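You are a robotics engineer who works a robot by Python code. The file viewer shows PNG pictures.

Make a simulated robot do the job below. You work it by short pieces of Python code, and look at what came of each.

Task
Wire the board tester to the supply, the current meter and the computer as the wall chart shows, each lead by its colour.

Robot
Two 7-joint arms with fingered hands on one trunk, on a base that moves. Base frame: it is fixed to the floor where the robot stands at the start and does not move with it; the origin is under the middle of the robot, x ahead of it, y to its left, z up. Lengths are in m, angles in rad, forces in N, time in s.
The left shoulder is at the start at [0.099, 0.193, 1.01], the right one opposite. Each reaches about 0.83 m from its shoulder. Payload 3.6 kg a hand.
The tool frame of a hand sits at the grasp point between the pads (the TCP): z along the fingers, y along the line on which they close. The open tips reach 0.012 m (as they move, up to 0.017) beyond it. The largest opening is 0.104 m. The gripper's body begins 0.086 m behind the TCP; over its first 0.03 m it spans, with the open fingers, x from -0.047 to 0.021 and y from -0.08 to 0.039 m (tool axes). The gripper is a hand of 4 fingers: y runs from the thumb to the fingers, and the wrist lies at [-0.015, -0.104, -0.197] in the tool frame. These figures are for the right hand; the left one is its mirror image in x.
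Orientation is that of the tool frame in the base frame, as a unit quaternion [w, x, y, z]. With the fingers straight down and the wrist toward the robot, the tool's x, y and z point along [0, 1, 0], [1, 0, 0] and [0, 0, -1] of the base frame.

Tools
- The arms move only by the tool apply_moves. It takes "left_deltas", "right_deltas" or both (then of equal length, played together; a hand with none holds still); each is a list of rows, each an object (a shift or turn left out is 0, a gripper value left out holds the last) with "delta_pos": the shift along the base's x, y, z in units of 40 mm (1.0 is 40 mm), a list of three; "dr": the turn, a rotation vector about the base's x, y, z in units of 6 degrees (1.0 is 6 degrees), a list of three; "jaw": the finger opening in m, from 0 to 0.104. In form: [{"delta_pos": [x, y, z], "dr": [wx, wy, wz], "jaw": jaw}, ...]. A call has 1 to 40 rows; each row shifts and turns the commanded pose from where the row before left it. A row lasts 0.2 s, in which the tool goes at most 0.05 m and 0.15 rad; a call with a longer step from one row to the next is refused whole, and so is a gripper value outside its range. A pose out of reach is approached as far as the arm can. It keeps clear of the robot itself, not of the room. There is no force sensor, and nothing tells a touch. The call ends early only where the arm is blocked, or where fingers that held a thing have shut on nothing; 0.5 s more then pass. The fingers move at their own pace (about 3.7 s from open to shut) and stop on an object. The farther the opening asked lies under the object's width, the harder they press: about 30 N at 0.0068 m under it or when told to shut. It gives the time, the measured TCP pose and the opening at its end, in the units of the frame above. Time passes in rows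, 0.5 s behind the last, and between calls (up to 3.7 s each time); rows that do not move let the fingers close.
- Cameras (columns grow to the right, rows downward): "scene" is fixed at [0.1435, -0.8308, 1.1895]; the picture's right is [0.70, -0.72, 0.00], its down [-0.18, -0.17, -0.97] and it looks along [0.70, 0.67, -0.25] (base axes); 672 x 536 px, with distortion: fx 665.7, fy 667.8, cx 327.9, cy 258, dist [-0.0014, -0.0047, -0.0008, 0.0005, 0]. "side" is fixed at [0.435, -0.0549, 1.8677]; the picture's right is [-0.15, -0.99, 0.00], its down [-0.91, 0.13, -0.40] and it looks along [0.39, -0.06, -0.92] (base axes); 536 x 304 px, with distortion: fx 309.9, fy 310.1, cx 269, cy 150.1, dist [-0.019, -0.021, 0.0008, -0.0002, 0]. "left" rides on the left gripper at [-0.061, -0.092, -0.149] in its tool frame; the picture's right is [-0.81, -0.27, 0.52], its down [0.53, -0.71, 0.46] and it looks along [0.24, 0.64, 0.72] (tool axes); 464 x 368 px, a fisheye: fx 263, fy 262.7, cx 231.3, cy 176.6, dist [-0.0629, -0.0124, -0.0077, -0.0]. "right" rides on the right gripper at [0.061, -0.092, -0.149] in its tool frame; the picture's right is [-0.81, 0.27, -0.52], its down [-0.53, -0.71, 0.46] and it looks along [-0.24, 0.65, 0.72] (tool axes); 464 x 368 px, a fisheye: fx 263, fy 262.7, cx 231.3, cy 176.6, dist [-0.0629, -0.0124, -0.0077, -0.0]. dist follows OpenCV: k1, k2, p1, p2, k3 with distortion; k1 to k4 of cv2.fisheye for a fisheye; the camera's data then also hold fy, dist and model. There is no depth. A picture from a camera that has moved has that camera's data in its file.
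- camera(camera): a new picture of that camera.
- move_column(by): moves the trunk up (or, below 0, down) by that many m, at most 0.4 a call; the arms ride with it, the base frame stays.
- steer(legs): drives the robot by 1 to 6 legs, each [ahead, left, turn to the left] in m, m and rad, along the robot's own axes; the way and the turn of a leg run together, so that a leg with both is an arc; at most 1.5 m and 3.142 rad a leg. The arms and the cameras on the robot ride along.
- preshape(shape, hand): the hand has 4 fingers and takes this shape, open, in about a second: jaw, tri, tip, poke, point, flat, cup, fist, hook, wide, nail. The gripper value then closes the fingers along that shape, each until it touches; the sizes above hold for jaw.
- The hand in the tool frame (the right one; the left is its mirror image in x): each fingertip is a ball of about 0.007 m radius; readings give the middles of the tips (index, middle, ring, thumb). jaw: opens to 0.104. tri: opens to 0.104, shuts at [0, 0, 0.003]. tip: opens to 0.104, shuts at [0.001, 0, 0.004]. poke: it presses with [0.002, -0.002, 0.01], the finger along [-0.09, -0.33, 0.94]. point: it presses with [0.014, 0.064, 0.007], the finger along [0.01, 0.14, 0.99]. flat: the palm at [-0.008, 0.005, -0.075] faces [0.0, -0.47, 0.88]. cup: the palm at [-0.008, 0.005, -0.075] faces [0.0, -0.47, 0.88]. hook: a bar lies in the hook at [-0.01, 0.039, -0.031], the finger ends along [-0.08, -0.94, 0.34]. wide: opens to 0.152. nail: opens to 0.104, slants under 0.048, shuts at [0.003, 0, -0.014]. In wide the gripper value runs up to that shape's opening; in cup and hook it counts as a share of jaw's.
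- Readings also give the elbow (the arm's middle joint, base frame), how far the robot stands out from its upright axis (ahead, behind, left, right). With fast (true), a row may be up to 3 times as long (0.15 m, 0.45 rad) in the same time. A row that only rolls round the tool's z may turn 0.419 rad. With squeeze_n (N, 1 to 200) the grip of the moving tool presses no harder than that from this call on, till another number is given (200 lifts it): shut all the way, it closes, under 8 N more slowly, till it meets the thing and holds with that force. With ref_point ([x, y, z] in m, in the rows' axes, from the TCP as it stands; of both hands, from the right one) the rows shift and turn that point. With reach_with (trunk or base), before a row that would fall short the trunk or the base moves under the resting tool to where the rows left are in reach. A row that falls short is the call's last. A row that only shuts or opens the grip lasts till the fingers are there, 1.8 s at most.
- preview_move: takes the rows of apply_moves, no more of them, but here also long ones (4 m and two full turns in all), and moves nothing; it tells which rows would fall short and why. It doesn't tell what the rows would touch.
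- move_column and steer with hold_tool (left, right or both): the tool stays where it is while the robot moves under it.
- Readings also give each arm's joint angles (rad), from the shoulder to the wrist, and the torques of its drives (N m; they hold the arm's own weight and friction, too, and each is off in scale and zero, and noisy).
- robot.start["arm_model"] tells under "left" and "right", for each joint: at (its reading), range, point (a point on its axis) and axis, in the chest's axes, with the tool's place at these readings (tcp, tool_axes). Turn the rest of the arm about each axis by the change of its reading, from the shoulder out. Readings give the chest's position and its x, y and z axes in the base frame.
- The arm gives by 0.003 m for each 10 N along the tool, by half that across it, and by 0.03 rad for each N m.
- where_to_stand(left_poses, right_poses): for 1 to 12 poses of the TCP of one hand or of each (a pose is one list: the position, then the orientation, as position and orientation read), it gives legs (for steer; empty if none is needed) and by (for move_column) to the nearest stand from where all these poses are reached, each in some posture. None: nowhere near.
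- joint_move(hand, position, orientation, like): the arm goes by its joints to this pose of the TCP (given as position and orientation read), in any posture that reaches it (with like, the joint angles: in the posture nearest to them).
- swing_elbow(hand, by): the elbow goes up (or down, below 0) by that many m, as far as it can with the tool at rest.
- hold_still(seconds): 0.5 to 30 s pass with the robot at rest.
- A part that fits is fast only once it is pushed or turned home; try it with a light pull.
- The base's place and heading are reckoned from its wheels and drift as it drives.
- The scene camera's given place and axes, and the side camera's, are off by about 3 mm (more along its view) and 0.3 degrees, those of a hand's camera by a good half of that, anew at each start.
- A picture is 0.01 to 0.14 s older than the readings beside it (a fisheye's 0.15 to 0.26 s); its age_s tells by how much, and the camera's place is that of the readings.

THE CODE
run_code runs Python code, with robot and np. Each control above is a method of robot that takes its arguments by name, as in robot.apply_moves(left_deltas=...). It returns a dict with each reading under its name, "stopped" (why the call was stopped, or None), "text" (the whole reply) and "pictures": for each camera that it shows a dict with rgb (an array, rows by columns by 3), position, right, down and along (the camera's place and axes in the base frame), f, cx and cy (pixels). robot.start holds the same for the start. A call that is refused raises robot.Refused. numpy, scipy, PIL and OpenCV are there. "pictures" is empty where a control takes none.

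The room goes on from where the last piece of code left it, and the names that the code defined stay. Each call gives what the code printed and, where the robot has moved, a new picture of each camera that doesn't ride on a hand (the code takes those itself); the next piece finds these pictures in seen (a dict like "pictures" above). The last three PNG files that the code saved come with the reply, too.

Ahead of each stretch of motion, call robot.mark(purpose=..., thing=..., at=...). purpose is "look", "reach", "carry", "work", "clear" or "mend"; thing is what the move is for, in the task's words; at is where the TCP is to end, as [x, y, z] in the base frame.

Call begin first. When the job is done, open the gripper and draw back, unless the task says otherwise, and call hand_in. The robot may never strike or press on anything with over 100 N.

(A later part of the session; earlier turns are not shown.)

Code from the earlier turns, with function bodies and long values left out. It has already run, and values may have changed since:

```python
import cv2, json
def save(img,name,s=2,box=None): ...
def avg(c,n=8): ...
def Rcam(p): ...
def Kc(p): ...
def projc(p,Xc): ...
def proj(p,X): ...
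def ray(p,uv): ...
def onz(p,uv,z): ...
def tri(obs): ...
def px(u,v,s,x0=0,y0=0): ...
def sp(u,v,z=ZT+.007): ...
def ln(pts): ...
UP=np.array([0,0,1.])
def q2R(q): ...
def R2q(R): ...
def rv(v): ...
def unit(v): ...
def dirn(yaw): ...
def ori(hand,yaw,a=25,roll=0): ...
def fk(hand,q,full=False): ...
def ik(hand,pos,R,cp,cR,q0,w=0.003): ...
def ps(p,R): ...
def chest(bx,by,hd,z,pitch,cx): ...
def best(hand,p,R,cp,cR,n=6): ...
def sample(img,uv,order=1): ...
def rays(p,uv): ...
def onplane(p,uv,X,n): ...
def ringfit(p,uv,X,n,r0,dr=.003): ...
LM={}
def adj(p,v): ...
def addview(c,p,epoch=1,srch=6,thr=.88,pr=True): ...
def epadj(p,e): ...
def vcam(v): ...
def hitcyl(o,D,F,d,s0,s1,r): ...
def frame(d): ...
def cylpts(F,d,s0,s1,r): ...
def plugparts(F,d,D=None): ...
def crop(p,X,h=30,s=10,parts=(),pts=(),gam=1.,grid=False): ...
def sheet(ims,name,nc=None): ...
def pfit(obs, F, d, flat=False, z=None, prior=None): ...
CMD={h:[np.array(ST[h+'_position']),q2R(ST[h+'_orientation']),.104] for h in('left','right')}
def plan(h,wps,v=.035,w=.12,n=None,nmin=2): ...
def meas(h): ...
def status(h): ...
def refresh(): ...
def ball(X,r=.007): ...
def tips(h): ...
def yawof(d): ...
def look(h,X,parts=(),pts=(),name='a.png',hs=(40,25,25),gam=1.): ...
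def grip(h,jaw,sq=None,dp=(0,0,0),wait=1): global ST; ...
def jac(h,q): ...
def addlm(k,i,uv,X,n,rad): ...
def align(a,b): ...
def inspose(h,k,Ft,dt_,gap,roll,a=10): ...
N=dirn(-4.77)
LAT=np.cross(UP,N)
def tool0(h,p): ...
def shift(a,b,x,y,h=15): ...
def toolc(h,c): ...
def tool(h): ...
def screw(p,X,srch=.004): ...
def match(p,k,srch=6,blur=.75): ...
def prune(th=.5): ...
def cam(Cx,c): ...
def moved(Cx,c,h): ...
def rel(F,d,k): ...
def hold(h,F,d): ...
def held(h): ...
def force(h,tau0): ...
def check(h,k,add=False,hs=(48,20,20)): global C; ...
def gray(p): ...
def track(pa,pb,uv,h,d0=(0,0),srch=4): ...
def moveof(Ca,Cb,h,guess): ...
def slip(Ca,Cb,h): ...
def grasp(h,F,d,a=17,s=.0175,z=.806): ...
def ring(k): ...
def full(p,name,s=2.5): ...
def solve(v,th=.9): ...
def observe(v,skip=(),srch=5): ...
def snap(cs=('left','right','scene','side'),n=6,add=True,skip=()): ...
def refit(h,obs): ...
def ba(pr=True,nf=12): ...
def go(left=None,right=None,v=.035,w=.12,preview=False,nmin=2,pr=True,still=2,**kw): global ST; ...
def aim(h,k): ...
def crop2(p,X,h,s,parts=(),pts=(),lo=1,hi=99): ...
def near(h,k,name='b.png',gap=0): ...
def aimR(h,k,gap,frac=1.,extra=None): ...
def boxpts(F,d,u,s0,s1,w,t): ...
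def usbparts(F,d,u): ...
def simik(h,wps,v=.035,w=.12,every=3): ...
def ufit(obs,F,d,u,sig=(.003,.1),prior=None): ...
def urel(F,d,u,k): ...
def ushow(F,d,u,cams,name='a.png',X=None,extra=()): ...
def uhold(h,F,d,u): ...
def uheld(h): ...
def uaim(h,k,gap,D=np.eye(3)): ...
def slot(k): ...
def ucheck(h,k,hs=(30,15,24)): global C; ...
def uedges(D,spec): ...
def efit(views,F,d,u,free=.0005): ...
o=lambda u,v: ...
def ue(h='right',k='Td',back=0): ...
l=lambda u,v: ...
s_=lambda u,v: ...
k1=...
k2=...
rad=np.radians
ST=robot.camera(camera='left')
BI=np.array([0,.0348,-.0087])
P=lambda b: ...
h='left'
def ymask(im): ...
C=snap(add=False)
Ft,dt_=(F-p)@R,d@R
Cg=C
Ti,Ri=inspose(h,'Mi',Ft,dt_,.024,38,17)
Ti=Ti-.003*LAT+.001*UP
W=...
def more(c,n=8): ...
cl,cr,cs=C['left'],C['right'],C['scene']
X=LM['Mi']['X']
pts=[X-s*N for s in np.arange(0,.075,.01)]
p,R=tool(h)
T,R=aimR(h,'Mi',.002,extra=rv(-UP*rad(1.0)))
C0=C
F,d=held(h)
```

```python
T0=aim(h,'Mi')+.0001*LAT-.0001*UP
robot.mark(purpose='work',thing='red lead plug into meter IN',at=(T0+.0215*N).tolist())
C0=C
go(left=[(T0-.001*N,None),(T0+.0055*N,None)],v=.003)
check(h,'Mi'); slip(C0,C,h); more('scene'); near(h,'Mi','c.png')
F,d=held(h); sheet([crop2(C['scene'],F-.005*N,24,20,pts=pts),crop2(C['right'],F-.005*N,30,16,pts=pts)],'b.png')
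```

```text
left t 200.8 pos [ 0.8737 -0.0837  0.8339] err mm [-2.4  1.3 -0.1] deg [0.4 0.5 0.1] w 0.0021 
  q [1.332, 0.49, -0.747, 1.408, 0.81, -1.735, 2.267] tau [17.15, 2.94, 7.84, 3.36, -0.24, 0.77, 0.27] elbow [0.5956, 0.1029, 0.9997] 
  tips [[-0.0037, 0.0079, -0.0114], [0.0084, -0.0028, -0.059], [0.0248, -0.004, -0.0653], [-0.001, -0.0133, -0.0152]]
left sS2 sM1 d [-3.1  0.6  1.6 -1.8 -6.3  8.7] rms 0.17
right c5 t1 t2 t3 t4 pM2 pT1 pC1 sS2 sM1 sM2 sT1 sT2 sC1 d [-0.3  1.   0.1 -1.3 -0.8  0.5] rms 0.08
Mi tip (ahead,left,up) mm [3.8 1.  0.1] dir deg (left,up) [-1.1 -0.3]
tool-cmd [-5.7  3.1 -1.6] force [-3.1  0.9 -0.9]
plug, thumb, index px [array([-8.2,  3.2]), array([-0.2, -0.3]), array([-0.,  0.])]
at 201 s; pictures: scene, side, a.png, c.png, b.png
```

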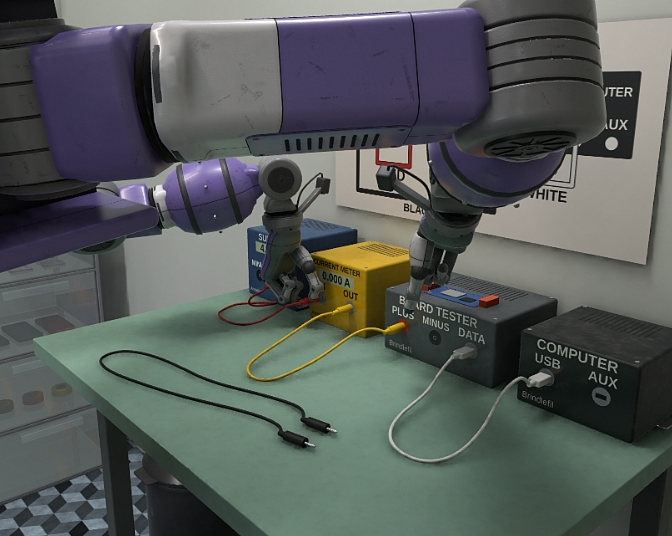

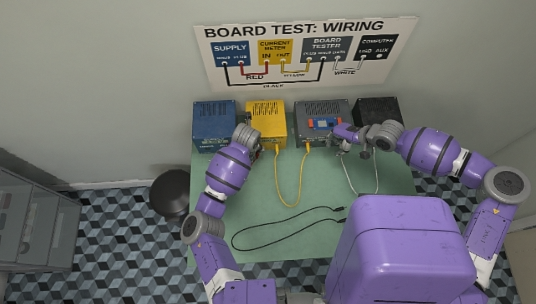

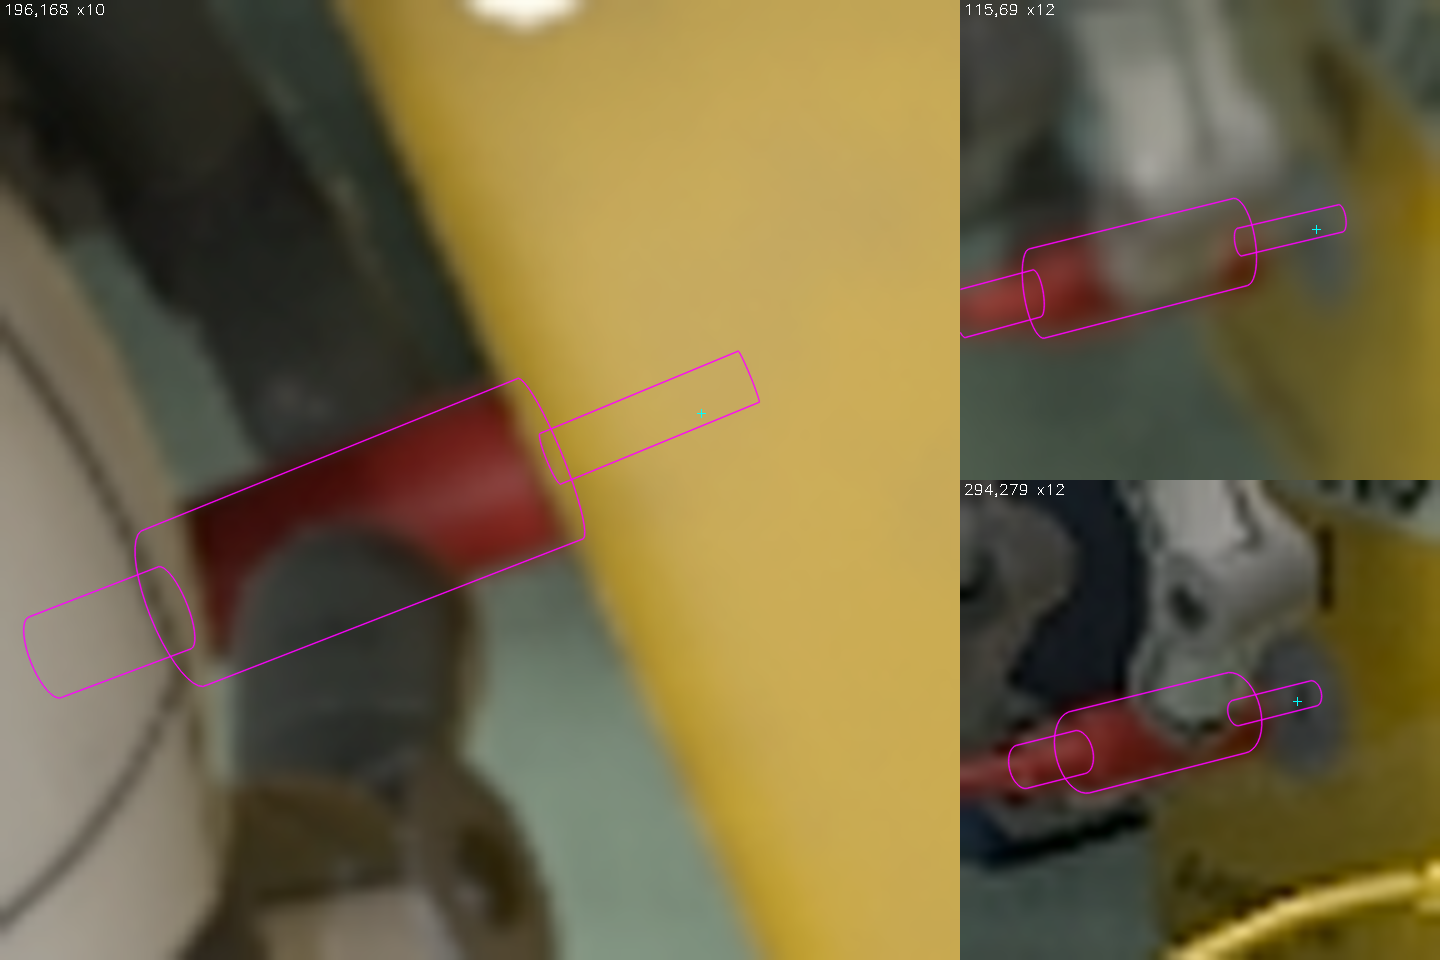

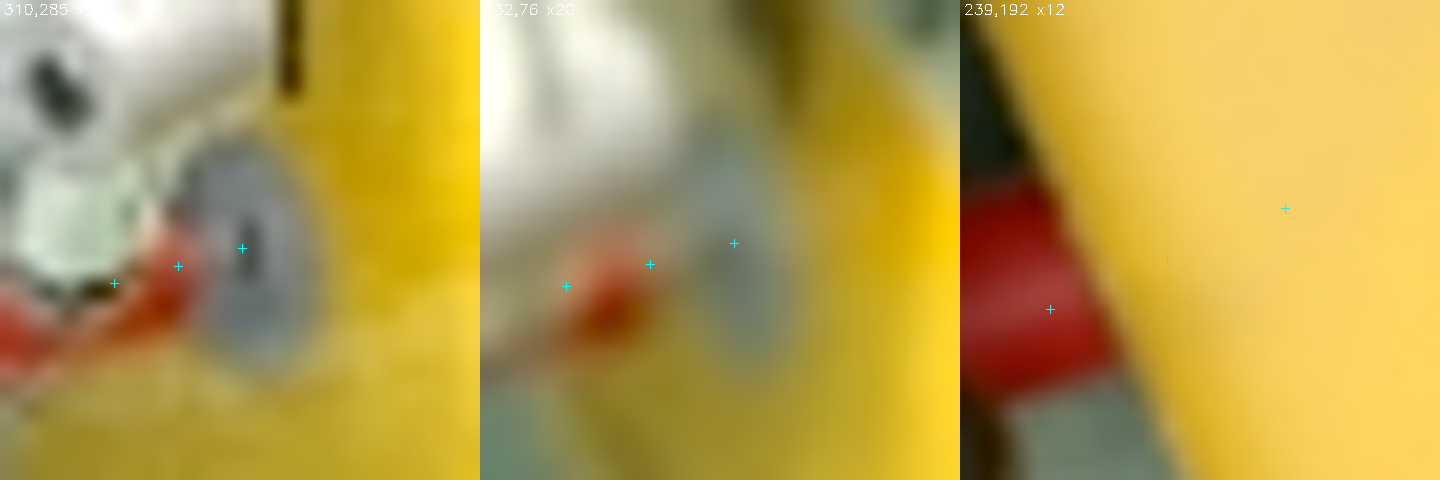

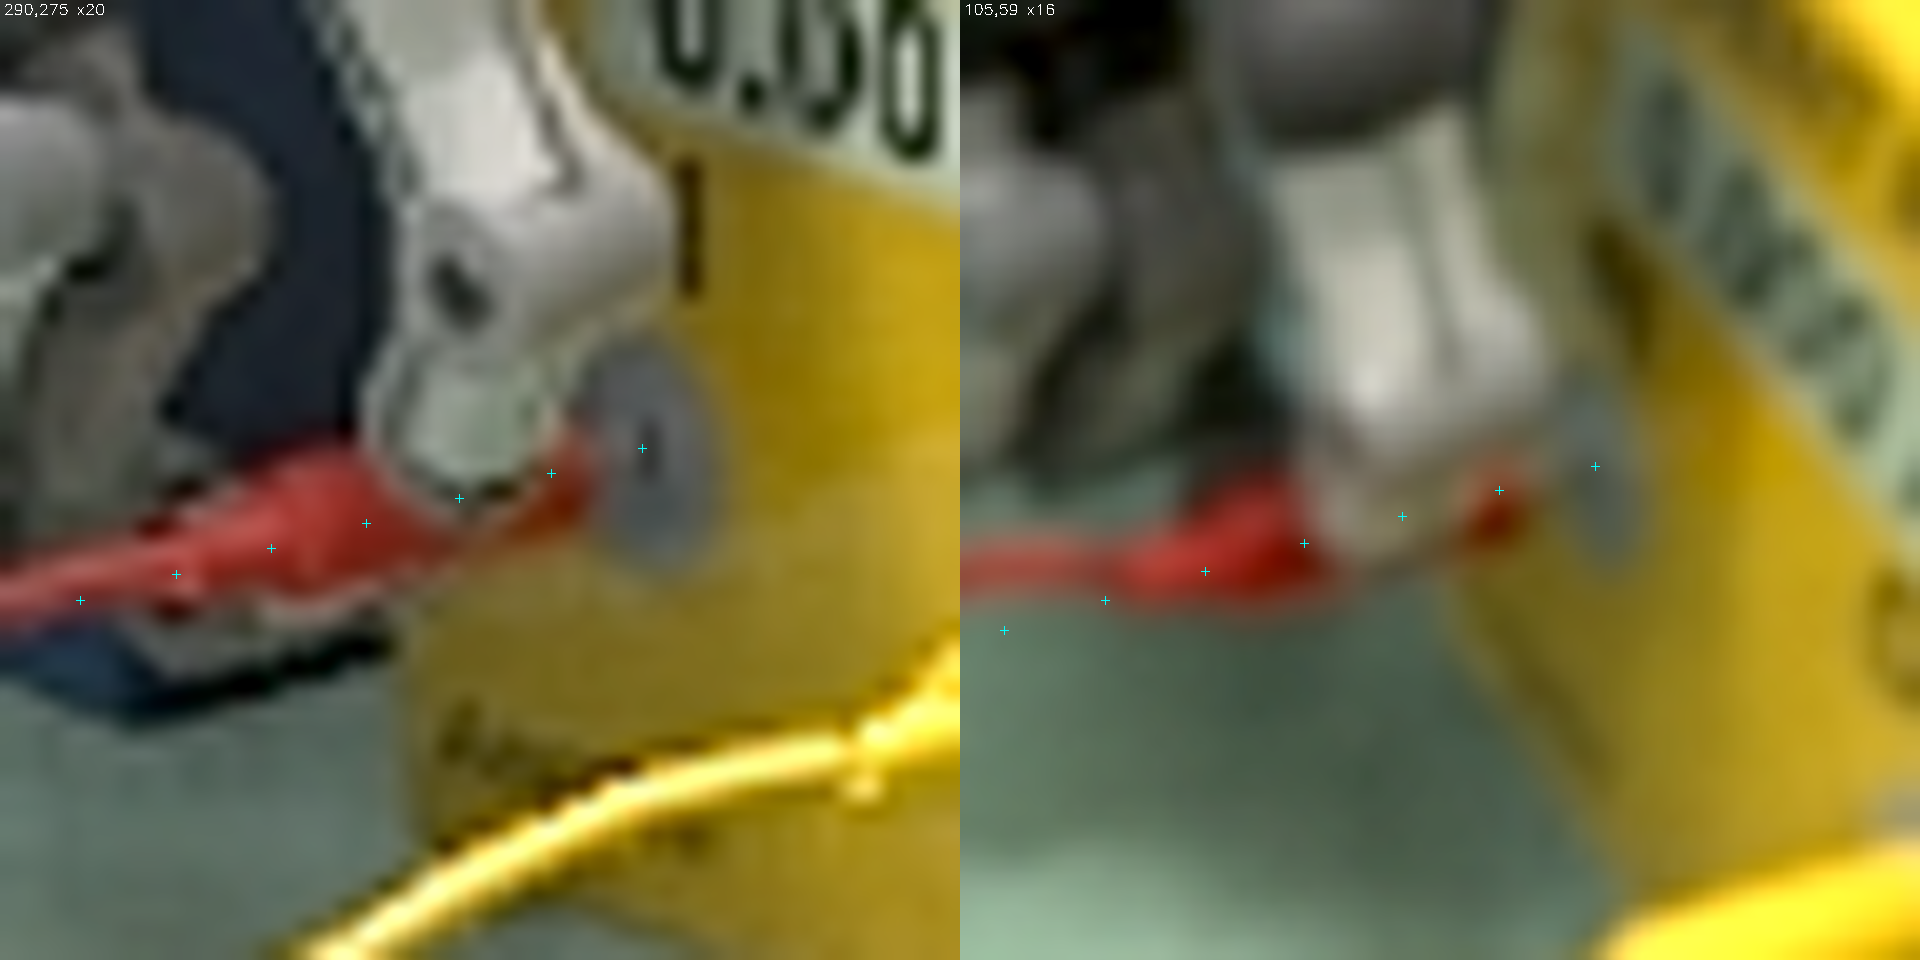

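```python
T0=T0-.0005*LAT+.0002*UP
C0=C
go(left=[(T0+.0215*N,None)],v=.004)
check(h,'Mi'); more('scene'); near(h,'Mi','c.png')
pp=plugparts(X,N)[::2]; sheet([crop2(C['scene'],X-.015*N,24,20,pp),crop2(C['right'],X-.015*N,30,16,pp)],'b.png')
```

```text
left t 202.8 pos [ 0.8882 -0.0852  0.8332] err mm [-3.8  1.6 -1. ] deg [0.5 0.5 0.2] w 0.0021 
  q [1.367, 0.457, -0.754, 1.323, 0.799, -1.716, 2.232] tau [19.47, 3.0, 8.65, 3.27, -1.13, 2.13, 0.45] elbow [0.6035, 0.0936, 1.008] 
  tips [[-0.0037, 0.0079, -0.0114], [0.0084, -0.0028, -0.059], [0.0248, -0.004, -0.0653], [0.0018, -0.0132, -0.015]]
left sS2 sM1 d [-2.2  0.6  1.9 -3.5 -4.5 10.5] rms 0.23
right c5 t1 t2 t3 t4 pM2 pT1 pC1 sM2 sT1 sT2 sC1 d [-0.7  0.9 -0.1 -0.   1.4 -0.7] rms 0.09
Mi tip (ahead,left,up) mm [17.6  0.1  0.3] dir deg (left,up) [-1.1 -0.3]
tool-cmd [-7.9  2.7 -1.6] force [-10.5   0.8  -0.3]
at 203 s; pictures: scene, side, a.png, c.png, b.png
```

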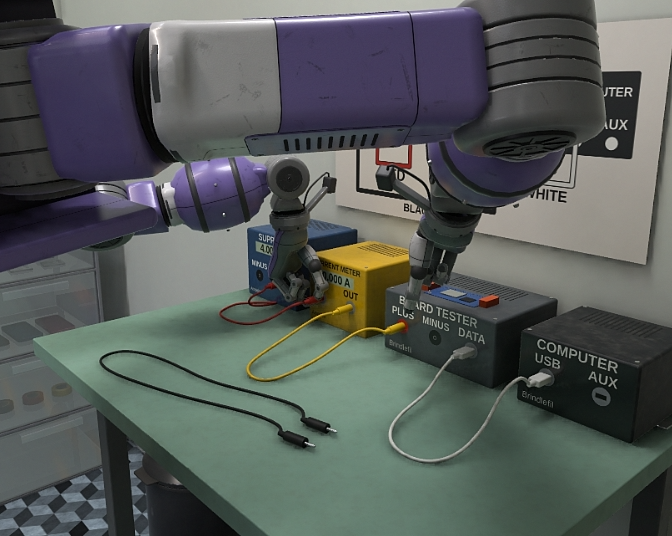

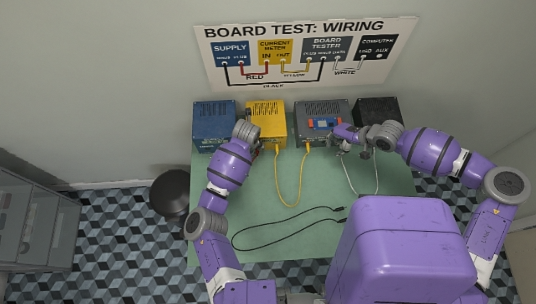

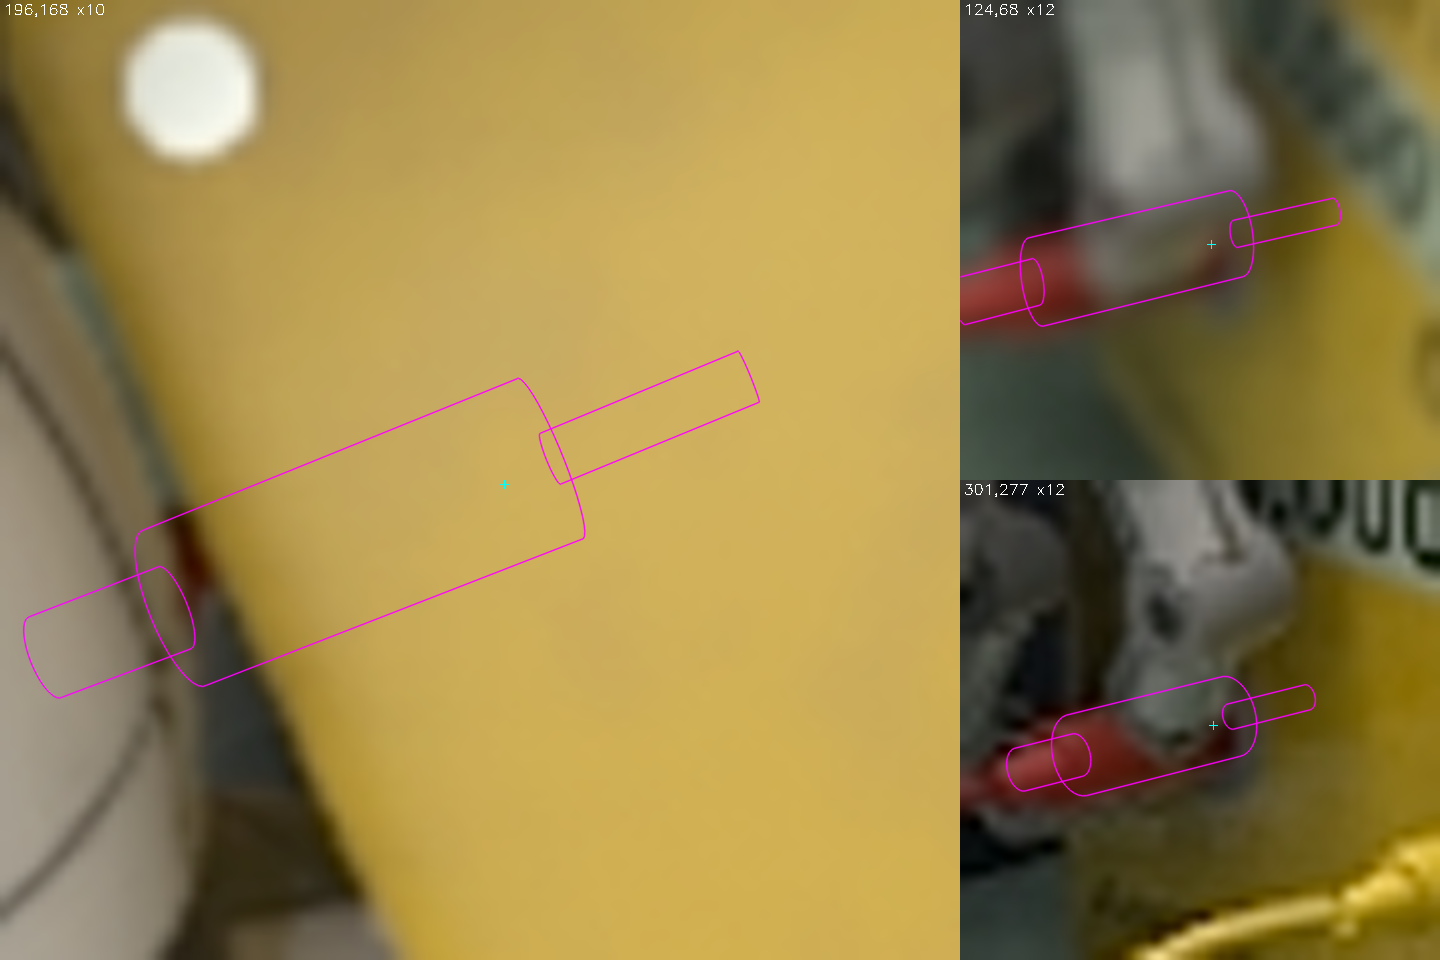

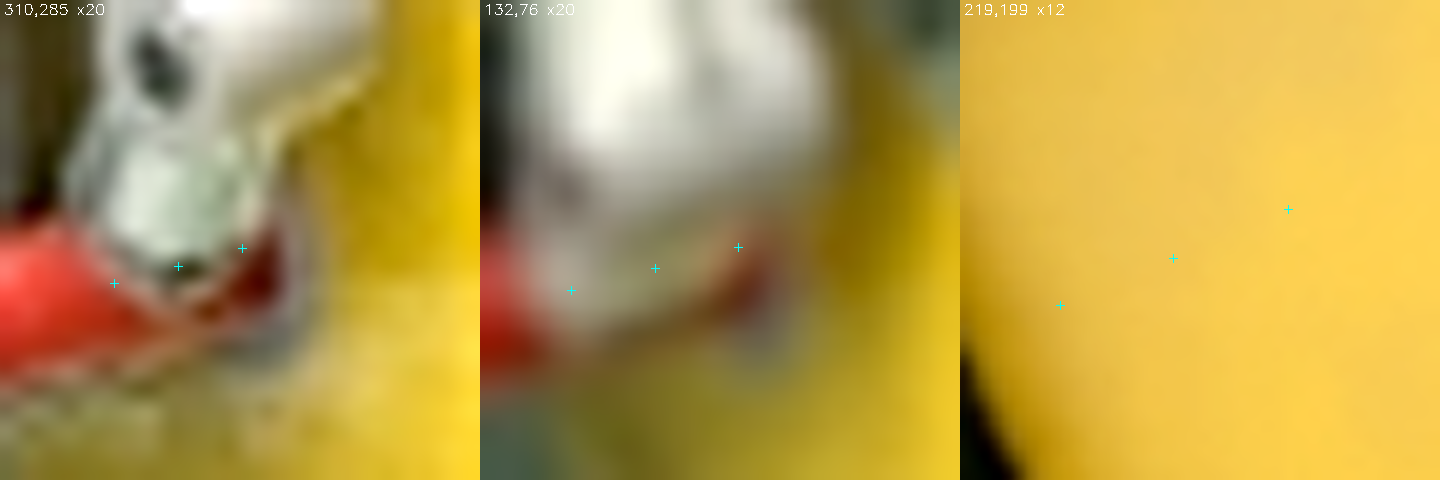

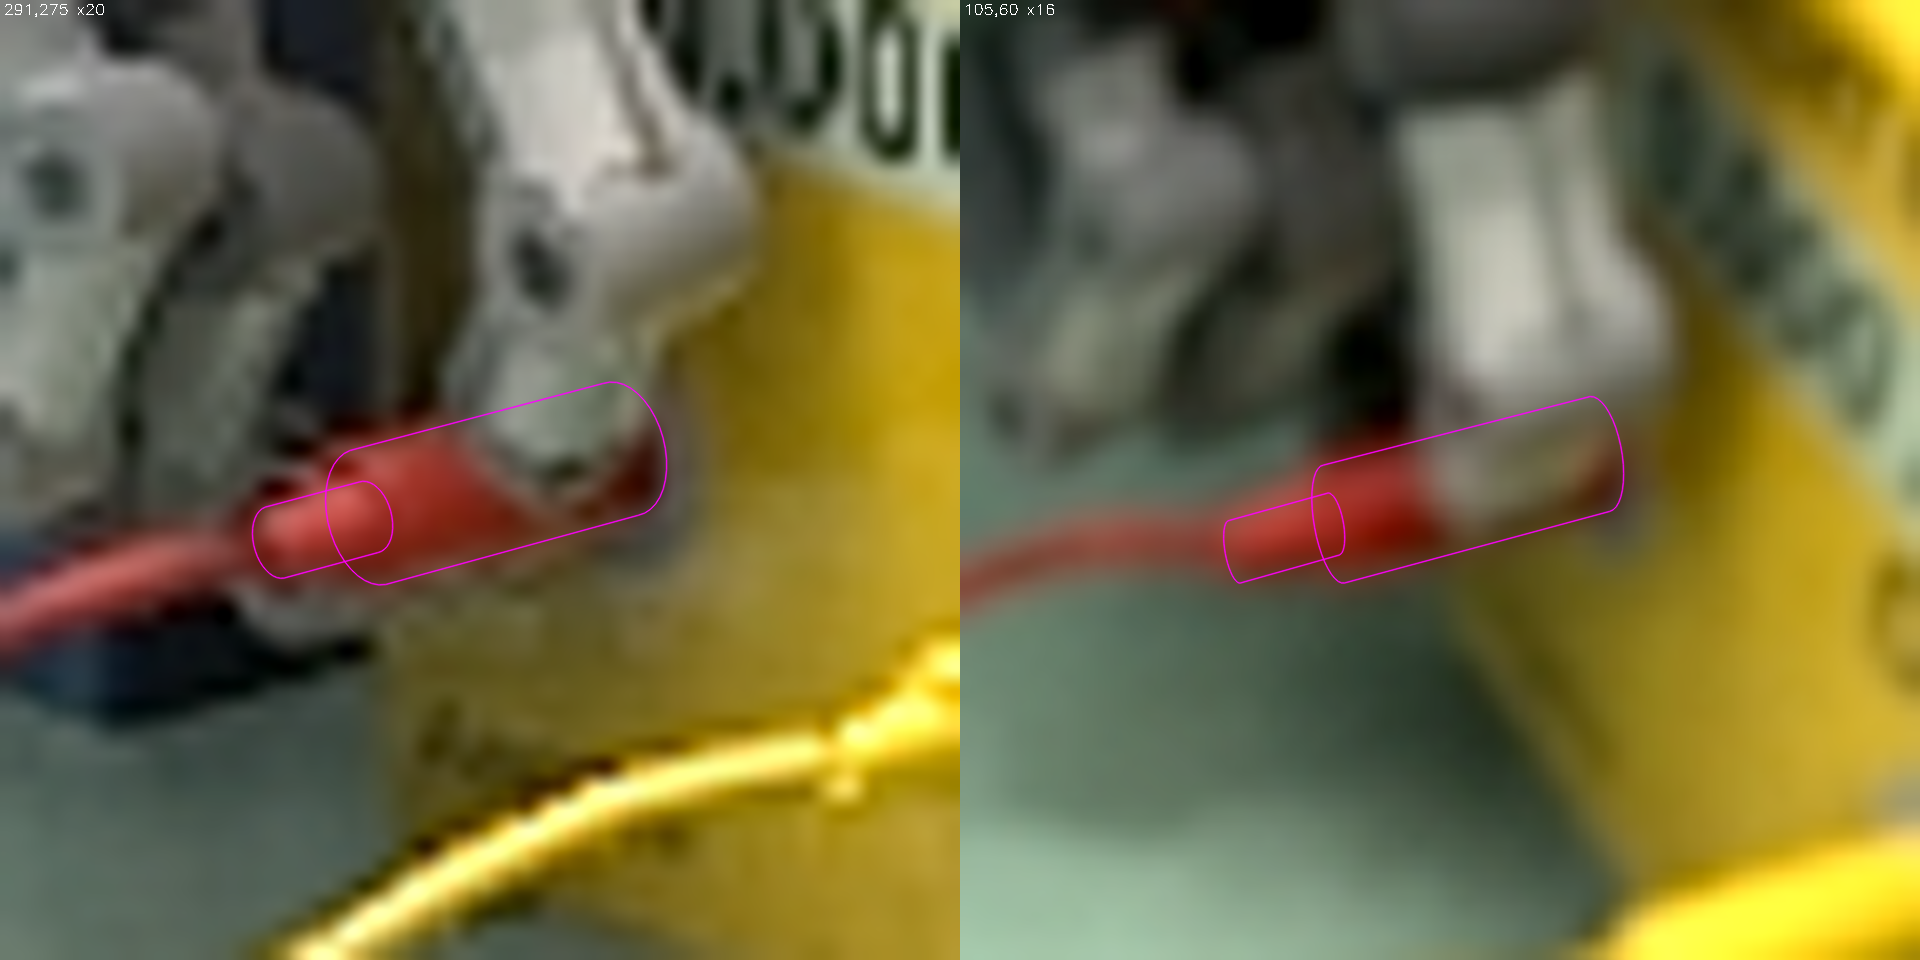

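```python
C0=C
robot.mark(purpose='work',thing='red lead plug in meter IN (light pull)',at=(T0+.012*N).tolist())
go(left=[(T0+.0120*N,None)],v=.004)
check(h,'Mi'); more('scene')
for c in('scene','right'): print(c,track(C0[c],C[c],proj(C0[c],X-.031*N),4), track(C0[c],C[c],proj(C0[c],LM['Mo']['X']-.02*N),6))
pp=plugparts(X,N)[::2]; sheet([crop2(C['scene'],X-.015*N,24,20,pp),crop2(C['right'],X-.015*N,30,16,pp)],'b.png')
pp=plugparts(*k1)+plugparts(*k2)
sheet([crop(C['scene'],k1[0]-.03*k1[1],60,8,pp),crop(C['right'],k1[0]-.03*k1[1],60,8,pp)],'c.png')
```

```text
left t 204.3 pos [ 0.8837 -0.0863  0.8343] err mm [ 1.2 -0.3  0.1] deg [ 0.2  0.3 -0.1] w 0.0012 
  q [1.349, 0.473, -0.745, 1.365, 0.799, -1.721, 2.244] tau [14.41, 4.08, 5.95, 2.6, 0.26, -1.24, 0.11] elbow [0.6019, 0.0966, 1.0032] 
  tips [[-0.0038, 0.0069, -0.0122], [0.0084, -0.0028, -0.059], [0.0248, -0.004, -0.0653], [-0.0021, -0.0144, -0.0135]]
left sS2 sM1 d [-2.8  0.6  2.2 -3.  -5.4  9.6] rms 0.21
right c5 t1 t2 t3 t4 pM2 pT1 pC1 sM2 sT1 sT2 sC1 d [-0.4  0.1  0.6 -1.4 -1.1 -0.3] rms 0.10
Mi tip (ahead,left,up) mm [13.9  0.2  1.1] dir deg (left,up) [-1.2  0. ]
tool-cmd [-2.   2.9 -1. ] force [ 5.7 -2.  -0.6]
scene (array([-1.1603, -0.1566]), np.float64(0.8848804235458374)) (array([0., 0.]), np.float64(0.9997705221176147))
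right (array([-2.4365, -0.2672]), np.float64(0.967967689037323)) (array([-0.5978, -0.7039]), np.float64(0.9970868229866028))
at 204 s; pictures: scene, side, a.png, b.png, c.png
```

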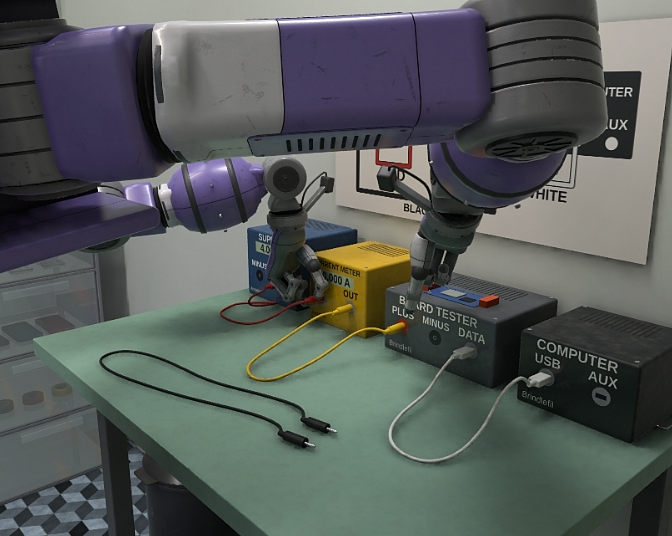

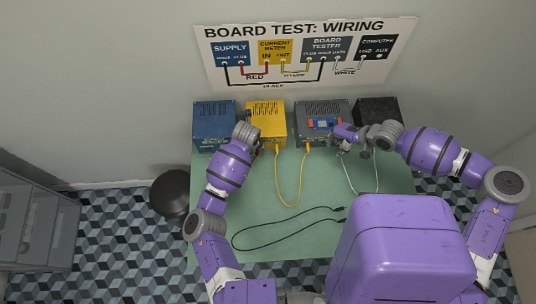

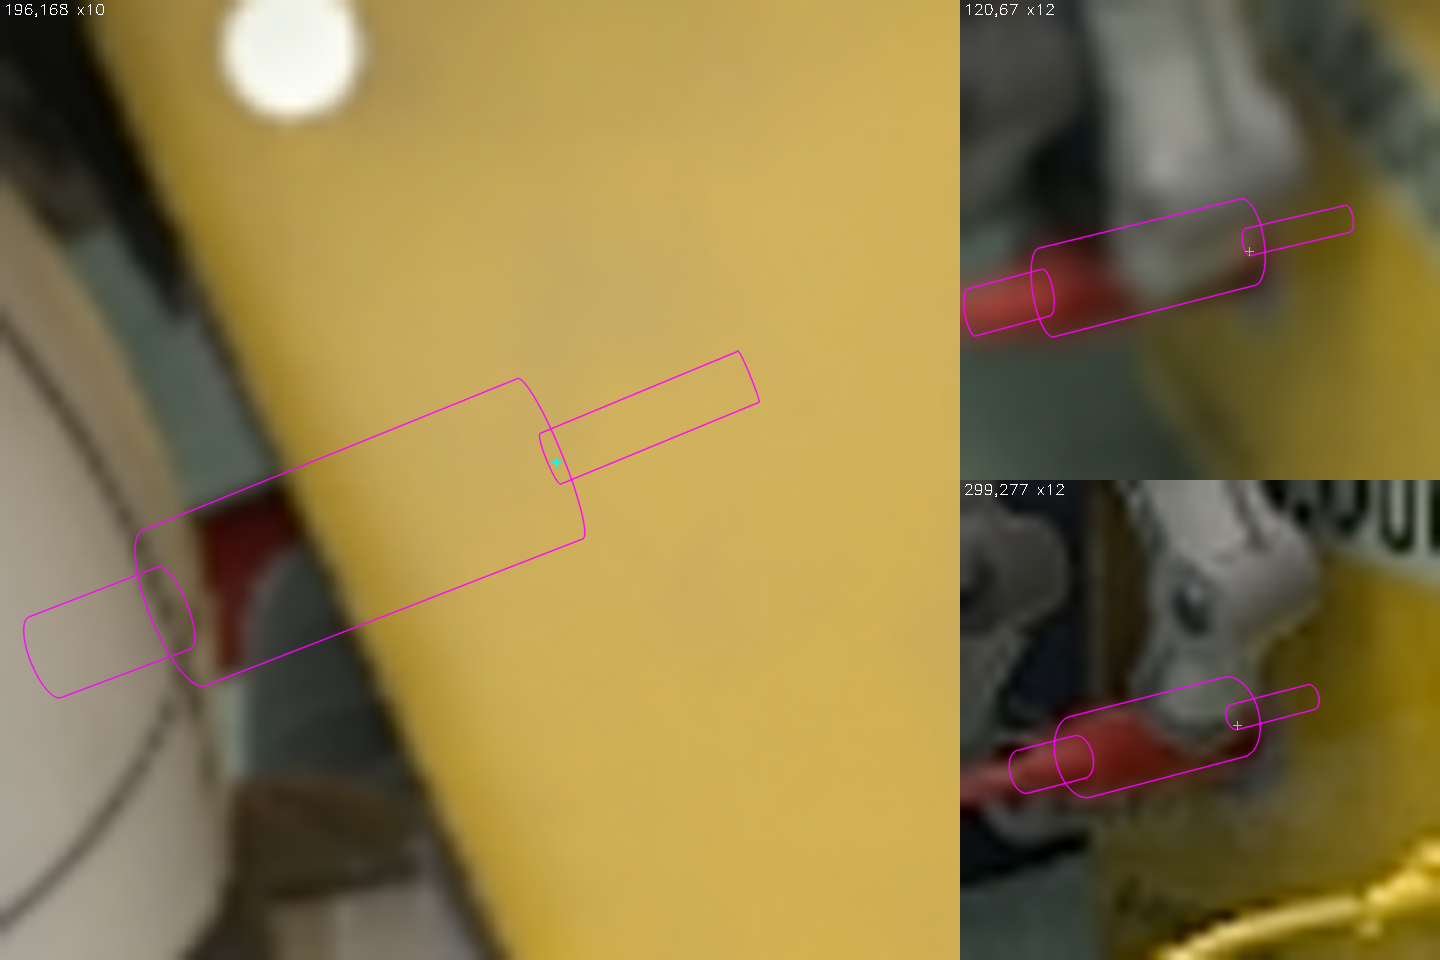

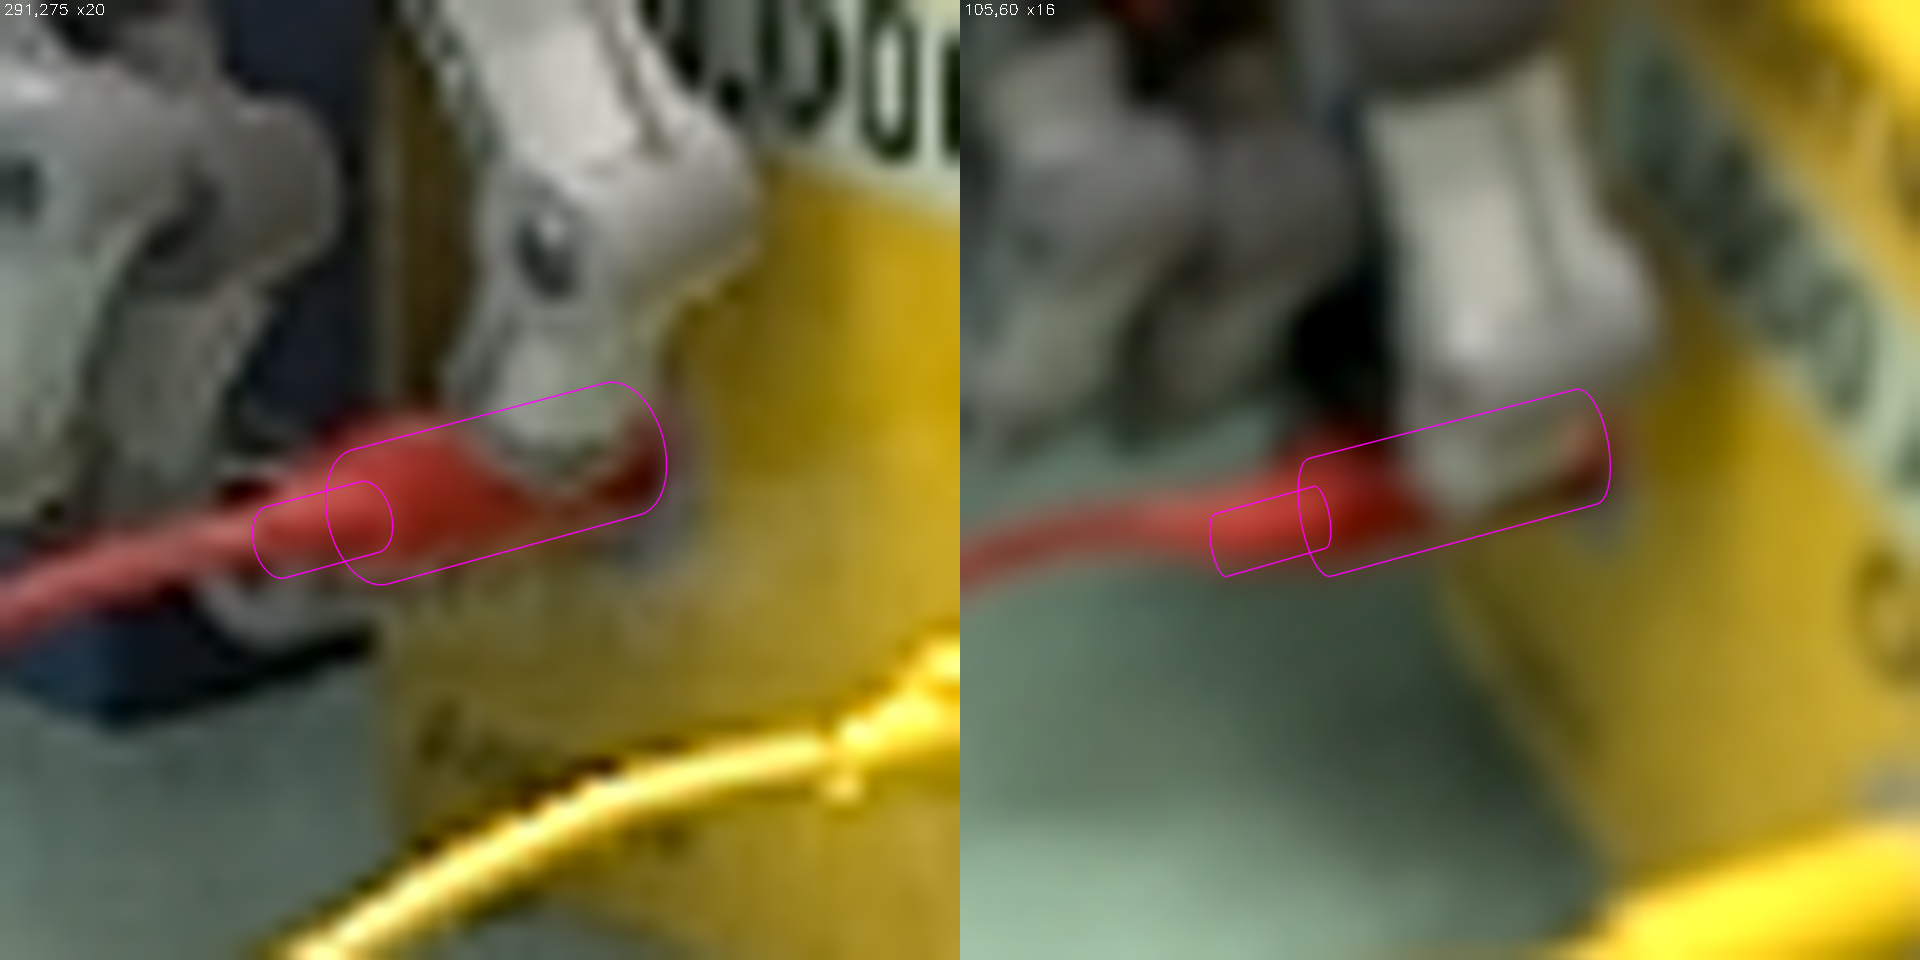

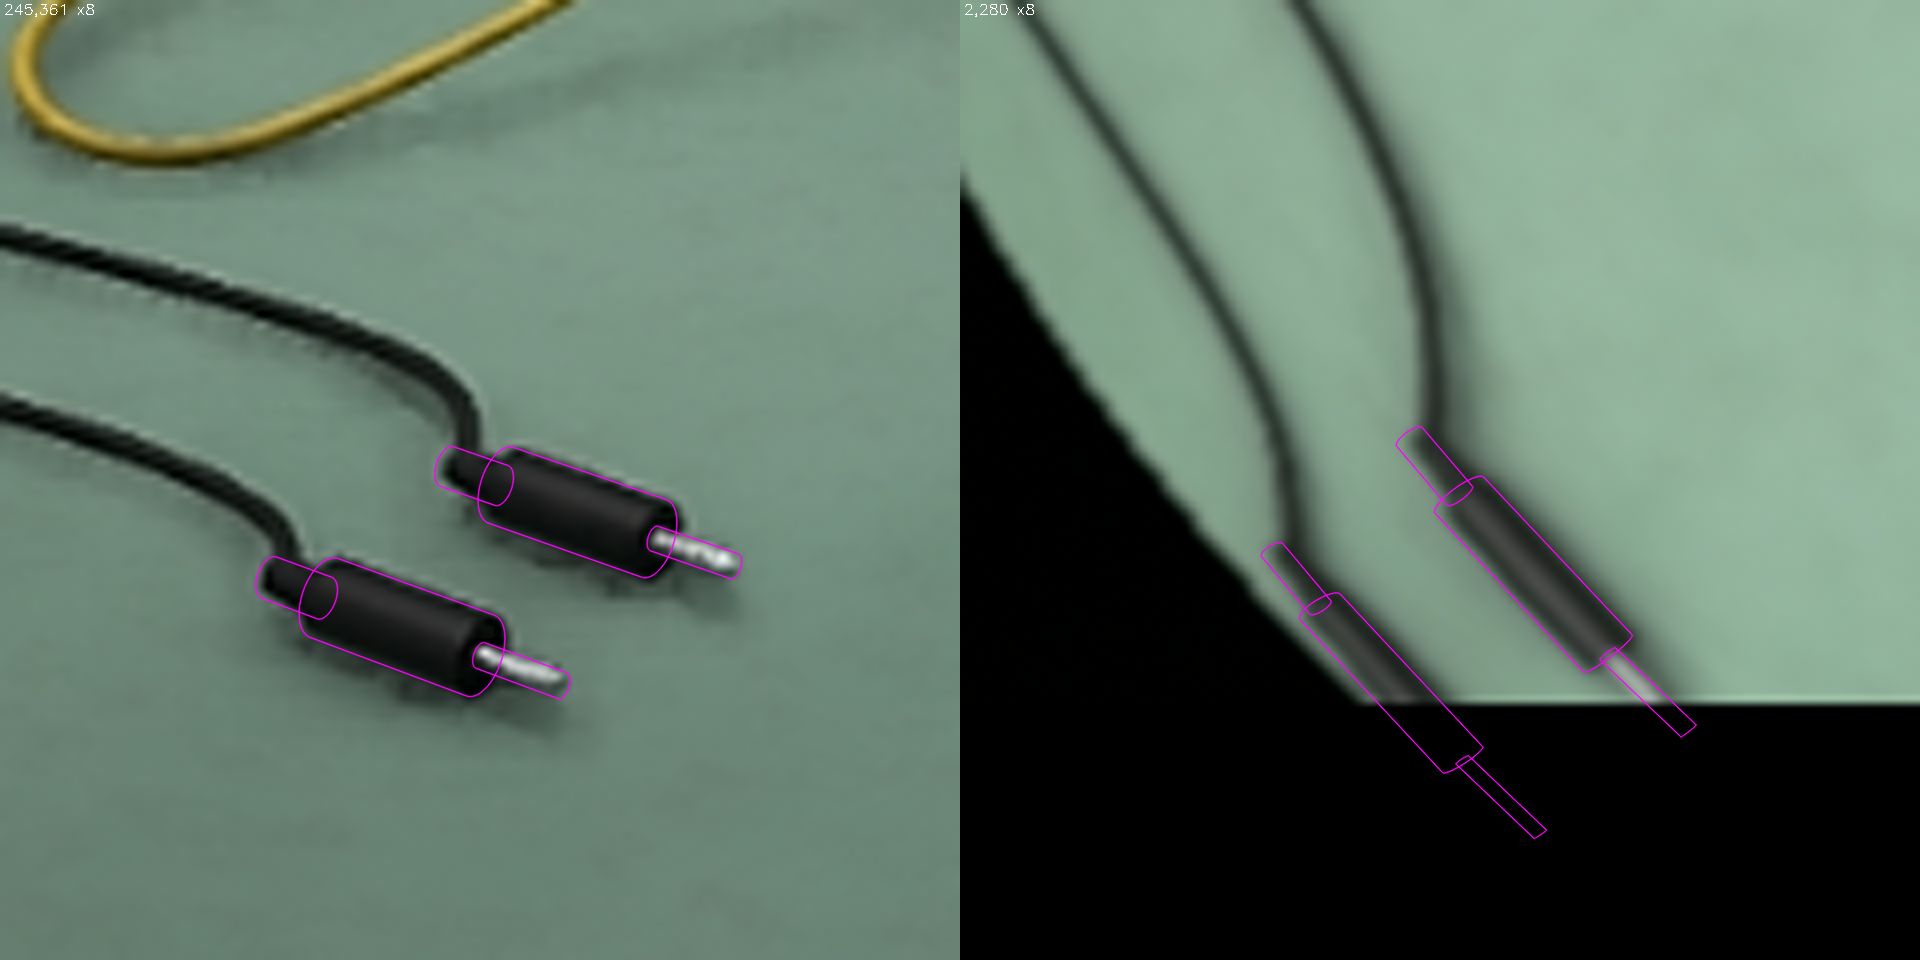

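```python
print([j['range'] for j in robot.start['arm_model']['left']['joints']] if 'joints' in robot.start['arm_model']['left'] else robot.start['arm_model']['left'])
print(ST['chest position'],ST['chest axes'])
d=k1[1]; yv=np.cross(UP,d); off=np.array([0.,0,.0012])
Rs=ori(h,-80.9,14,18)
b0=k2[0]-.016*d+.0185*yv; b0[2]=.8112
P=lambda b:b-Rs@BI-off
Tg,Rg=grasp(h,k1[0].copy(),k1[1])
p,R=CMD[h][:2]
W=[(p-.028*R[:,2]-.008*N,R,.024),(np.array([.77,-.14,.89]),ori(h,-35,14,28),.04),(P(b0+.06*UP)+[.02,.03,0],ori(h,-75,14,18),.055),(P(b0+.025*UP),Rs,.055)]
W2=[(P(b0),Rs),(P(b0-.021*yv),Rs),(P(b0-.016*yv+.022*UP),Rs,.055),(Tg+.025*UP,Rg,.022),(Tg,Rg)]
go(left=W+W2,v=.04,preview=True); simik(h,W+W2)
Ti,Ri=inspose(h,'Tm',np.array([-.02,-.002,-.007]),unit(np.array([-.948,-.035,.317])),0,38,17)
go(left=W[:2]+[(Ti-.04*N,Ri),(Ti,Ri)],preview=True); simik(h,W[:2]+[(Ti-.04*N,Ri),(Ti,Ri)])
```

```text
{'at': [2.44538, 0.68801, -0.85137, 1.64026, 1.24547, -2.0101, 0.76009], 'range': [[-1.15192, 2.96706], [-0.40143, 2.56563], [-2.56563, 2.56563], [0.03491, 2.51327], [-2.86234, 2.86234], [-2.00713, 2.00713], [-3.00197, 3.00197]], 'point': [[0.02, 0.1246, 0.0], [0.02, 0.1926, 0.0], [0.0664, 0.252, 0.0555], [0.1687, 0.3738, 0.2079], [0.1613, 0.3336, 0.2955], [0.1156, 0.2114, 0.4416], [0.1686, 0.2115, 0.4269]], 'axis': [[0.0, -1.0, 0.0], [-0.7673, 0.0, 0.6413], [-0.4954, -0.635, -0.5928], [0.8455, -0.509, -0.1613], [0.2332, 0.6238, -0.746], [-0.1849, -0.7247, -0.6638], [-0.9632, -0.0003, 0.2686]], 'slides': [False, False, False, False, False, False, False], 'tcp': [0.3184, 0.1965, 0.3484], 'tool_axes': [[-0.0003, 1.0, 0.0002], [0.7942, 0.0001, 0.6076], [0.6076, 0.0003, -0.7942]]}
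[0.3253, -0.1975, 1.1821] [[0.882, -0.0733, -0.4655], [0.0829, 0.9966, 0.0002], [0.4639, -0.0388, 0.8851]]
27 rows: every row is in reach
left fingertips at the last pose, as now bent (base frame): [[0.639, -0.329, 0.804], [0.626, -0.306, 0.846], [0.622, -0.288, 0.848], [0.619, -0.33, 0.806]]
0 [ 0.88 -0.08  0.84] [ 1.34  0.49 -0.73  1.4   0.81 -1.73  2.25] 0.0000 [0.6 0.1 1. ] [ 0.84 -0.04  1.06]
3 [ 0.85 -0.08  0.87] [ 1.32  0.57 -0.71  1.59  0.85 -1.82  2.27] 0.0000 [0.59 0.13 1.01] [ 0.81 -0.04  1.09]
6 [ 0.79 -0.12  0.89] [ 1.31  0.59 -0.81  1.9   0.83 -1.88  2.17] 0.0000 [0.58 0.13 1.  ] [ 0.74 -0.09  1.1 ]
9 [ 0.73 -0.18  0.89] [ 1.31  0.53 -0.96  2.11  0.75 -1.94  2.13] 0.0000 [0.59 0.11 0.99] [ 0.67 -0.14  1.1 ]
12 [ 0.65 -0.25  0.88] [ 1.33  0.35 -1.17  2.23  0.64 -2.    2.12] 0.0000 [0.6  0.06 0.98] [ 0.59 -0.21  1.09]
15 [ 0.6  -0.31  0.87] [ 1.35  0.17 -1.35  2.19  0.58 -1.99  2.09] 0.0000 [ 0.6  -0.    0.98] [ 0.54 -0.26  1.08]
18 [ 0.58 -0.34  0.82] [ 1.3   0.14 -1.49  2.07  0.47 -1.82  2.04] 0.0000 [ 0.59 -0.01  0.96] [ 0.53 -0.29  1.03]
21 [ 0.56 -0.34  0.83] [ 1.3   0.1  -1.48  2.12  0.48 -1.9   2.07] 0.0000 [ 0.59 -0.02  0.96] [ 0.51 -0.29  1.04]
24 [ 0.63 -0.33  0.82] [ 1.38  0.17 -1.62  2.08  0.21 -1.8   2.06] 0.0000 [ 0.6  -0.    0.98] [ 0.52 -0.28  1.01]
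27 [ 0.63 -0.33  0.79] [ 1.35  0.19 -1.68  2.01  0.14 -1.72  2.08] 0.0000 [0.6  0.   0.97] [ 0.52 -0.28  0.98]
19 rows: every row is in reach
left fingertips at the last pose, as now bent (base frame): [[0.858, -0.319, 0.839], [0.834, -0.3, 0.877], [0.815, -0.299, 0.88], [0.855, -0.334, 0.852]]
0 [ 0.88 -0.08  0.84] [ 1.34  0.49 -0.73  1.4   0.81 -1.73  2.25] 0.0000 [0.6 0.1 1. ] [ 0.84 -0.04  1.06]
3 [ 0.85 -0.07  0.87] [ 1.31  0.57 -0.71  1.59  0.85 -1.82  2.27] 0.0000 [0.59 0.13 1.  ] [ 0.81 -0.04  1.08]
6 [ 0.79 -0.11  0.89] [ 1.28  0.63 -0.8   1.93  0.83 -1.87  2.16] 0.0000 [0.58 0.14 1.  ] [ 0.74 -0.08  1.1 ]
9 [ 0.77 -0.17  0.89] [ 1.31  0.49 -0.89  1.94  0.76 -1.91  2.22] 0.0000 [0.59 0.1  0.99] [ 0.72 -0.14  1.1 ]
12 [ 0.79 -0.27  0.85] [ 1.3   0.19 -0.95  1.68  0.57 -1.88  2.57] 0.0000 [0.6  0.01 0.97] [ 0.73 -0.23  1.06]
15 [ 0.82 -0.33  0.83] [ 1.32 -0.02 -0.95  1.37  0.47 -1.75  2.74] 0.0000 [ 0.6  -0.06  0.98] [ 0.75 -0.3   1.04]
18 [ 0.86 -0.33  0.83] [ 1.41 -0.07 -0.93  1.15  0.49 -1.66  2.66] 0.0000 [ 0.61 -0.07  1.  ] [ 0.79 -0.3   1.04]
at 204 s; pictures: scene, side
```

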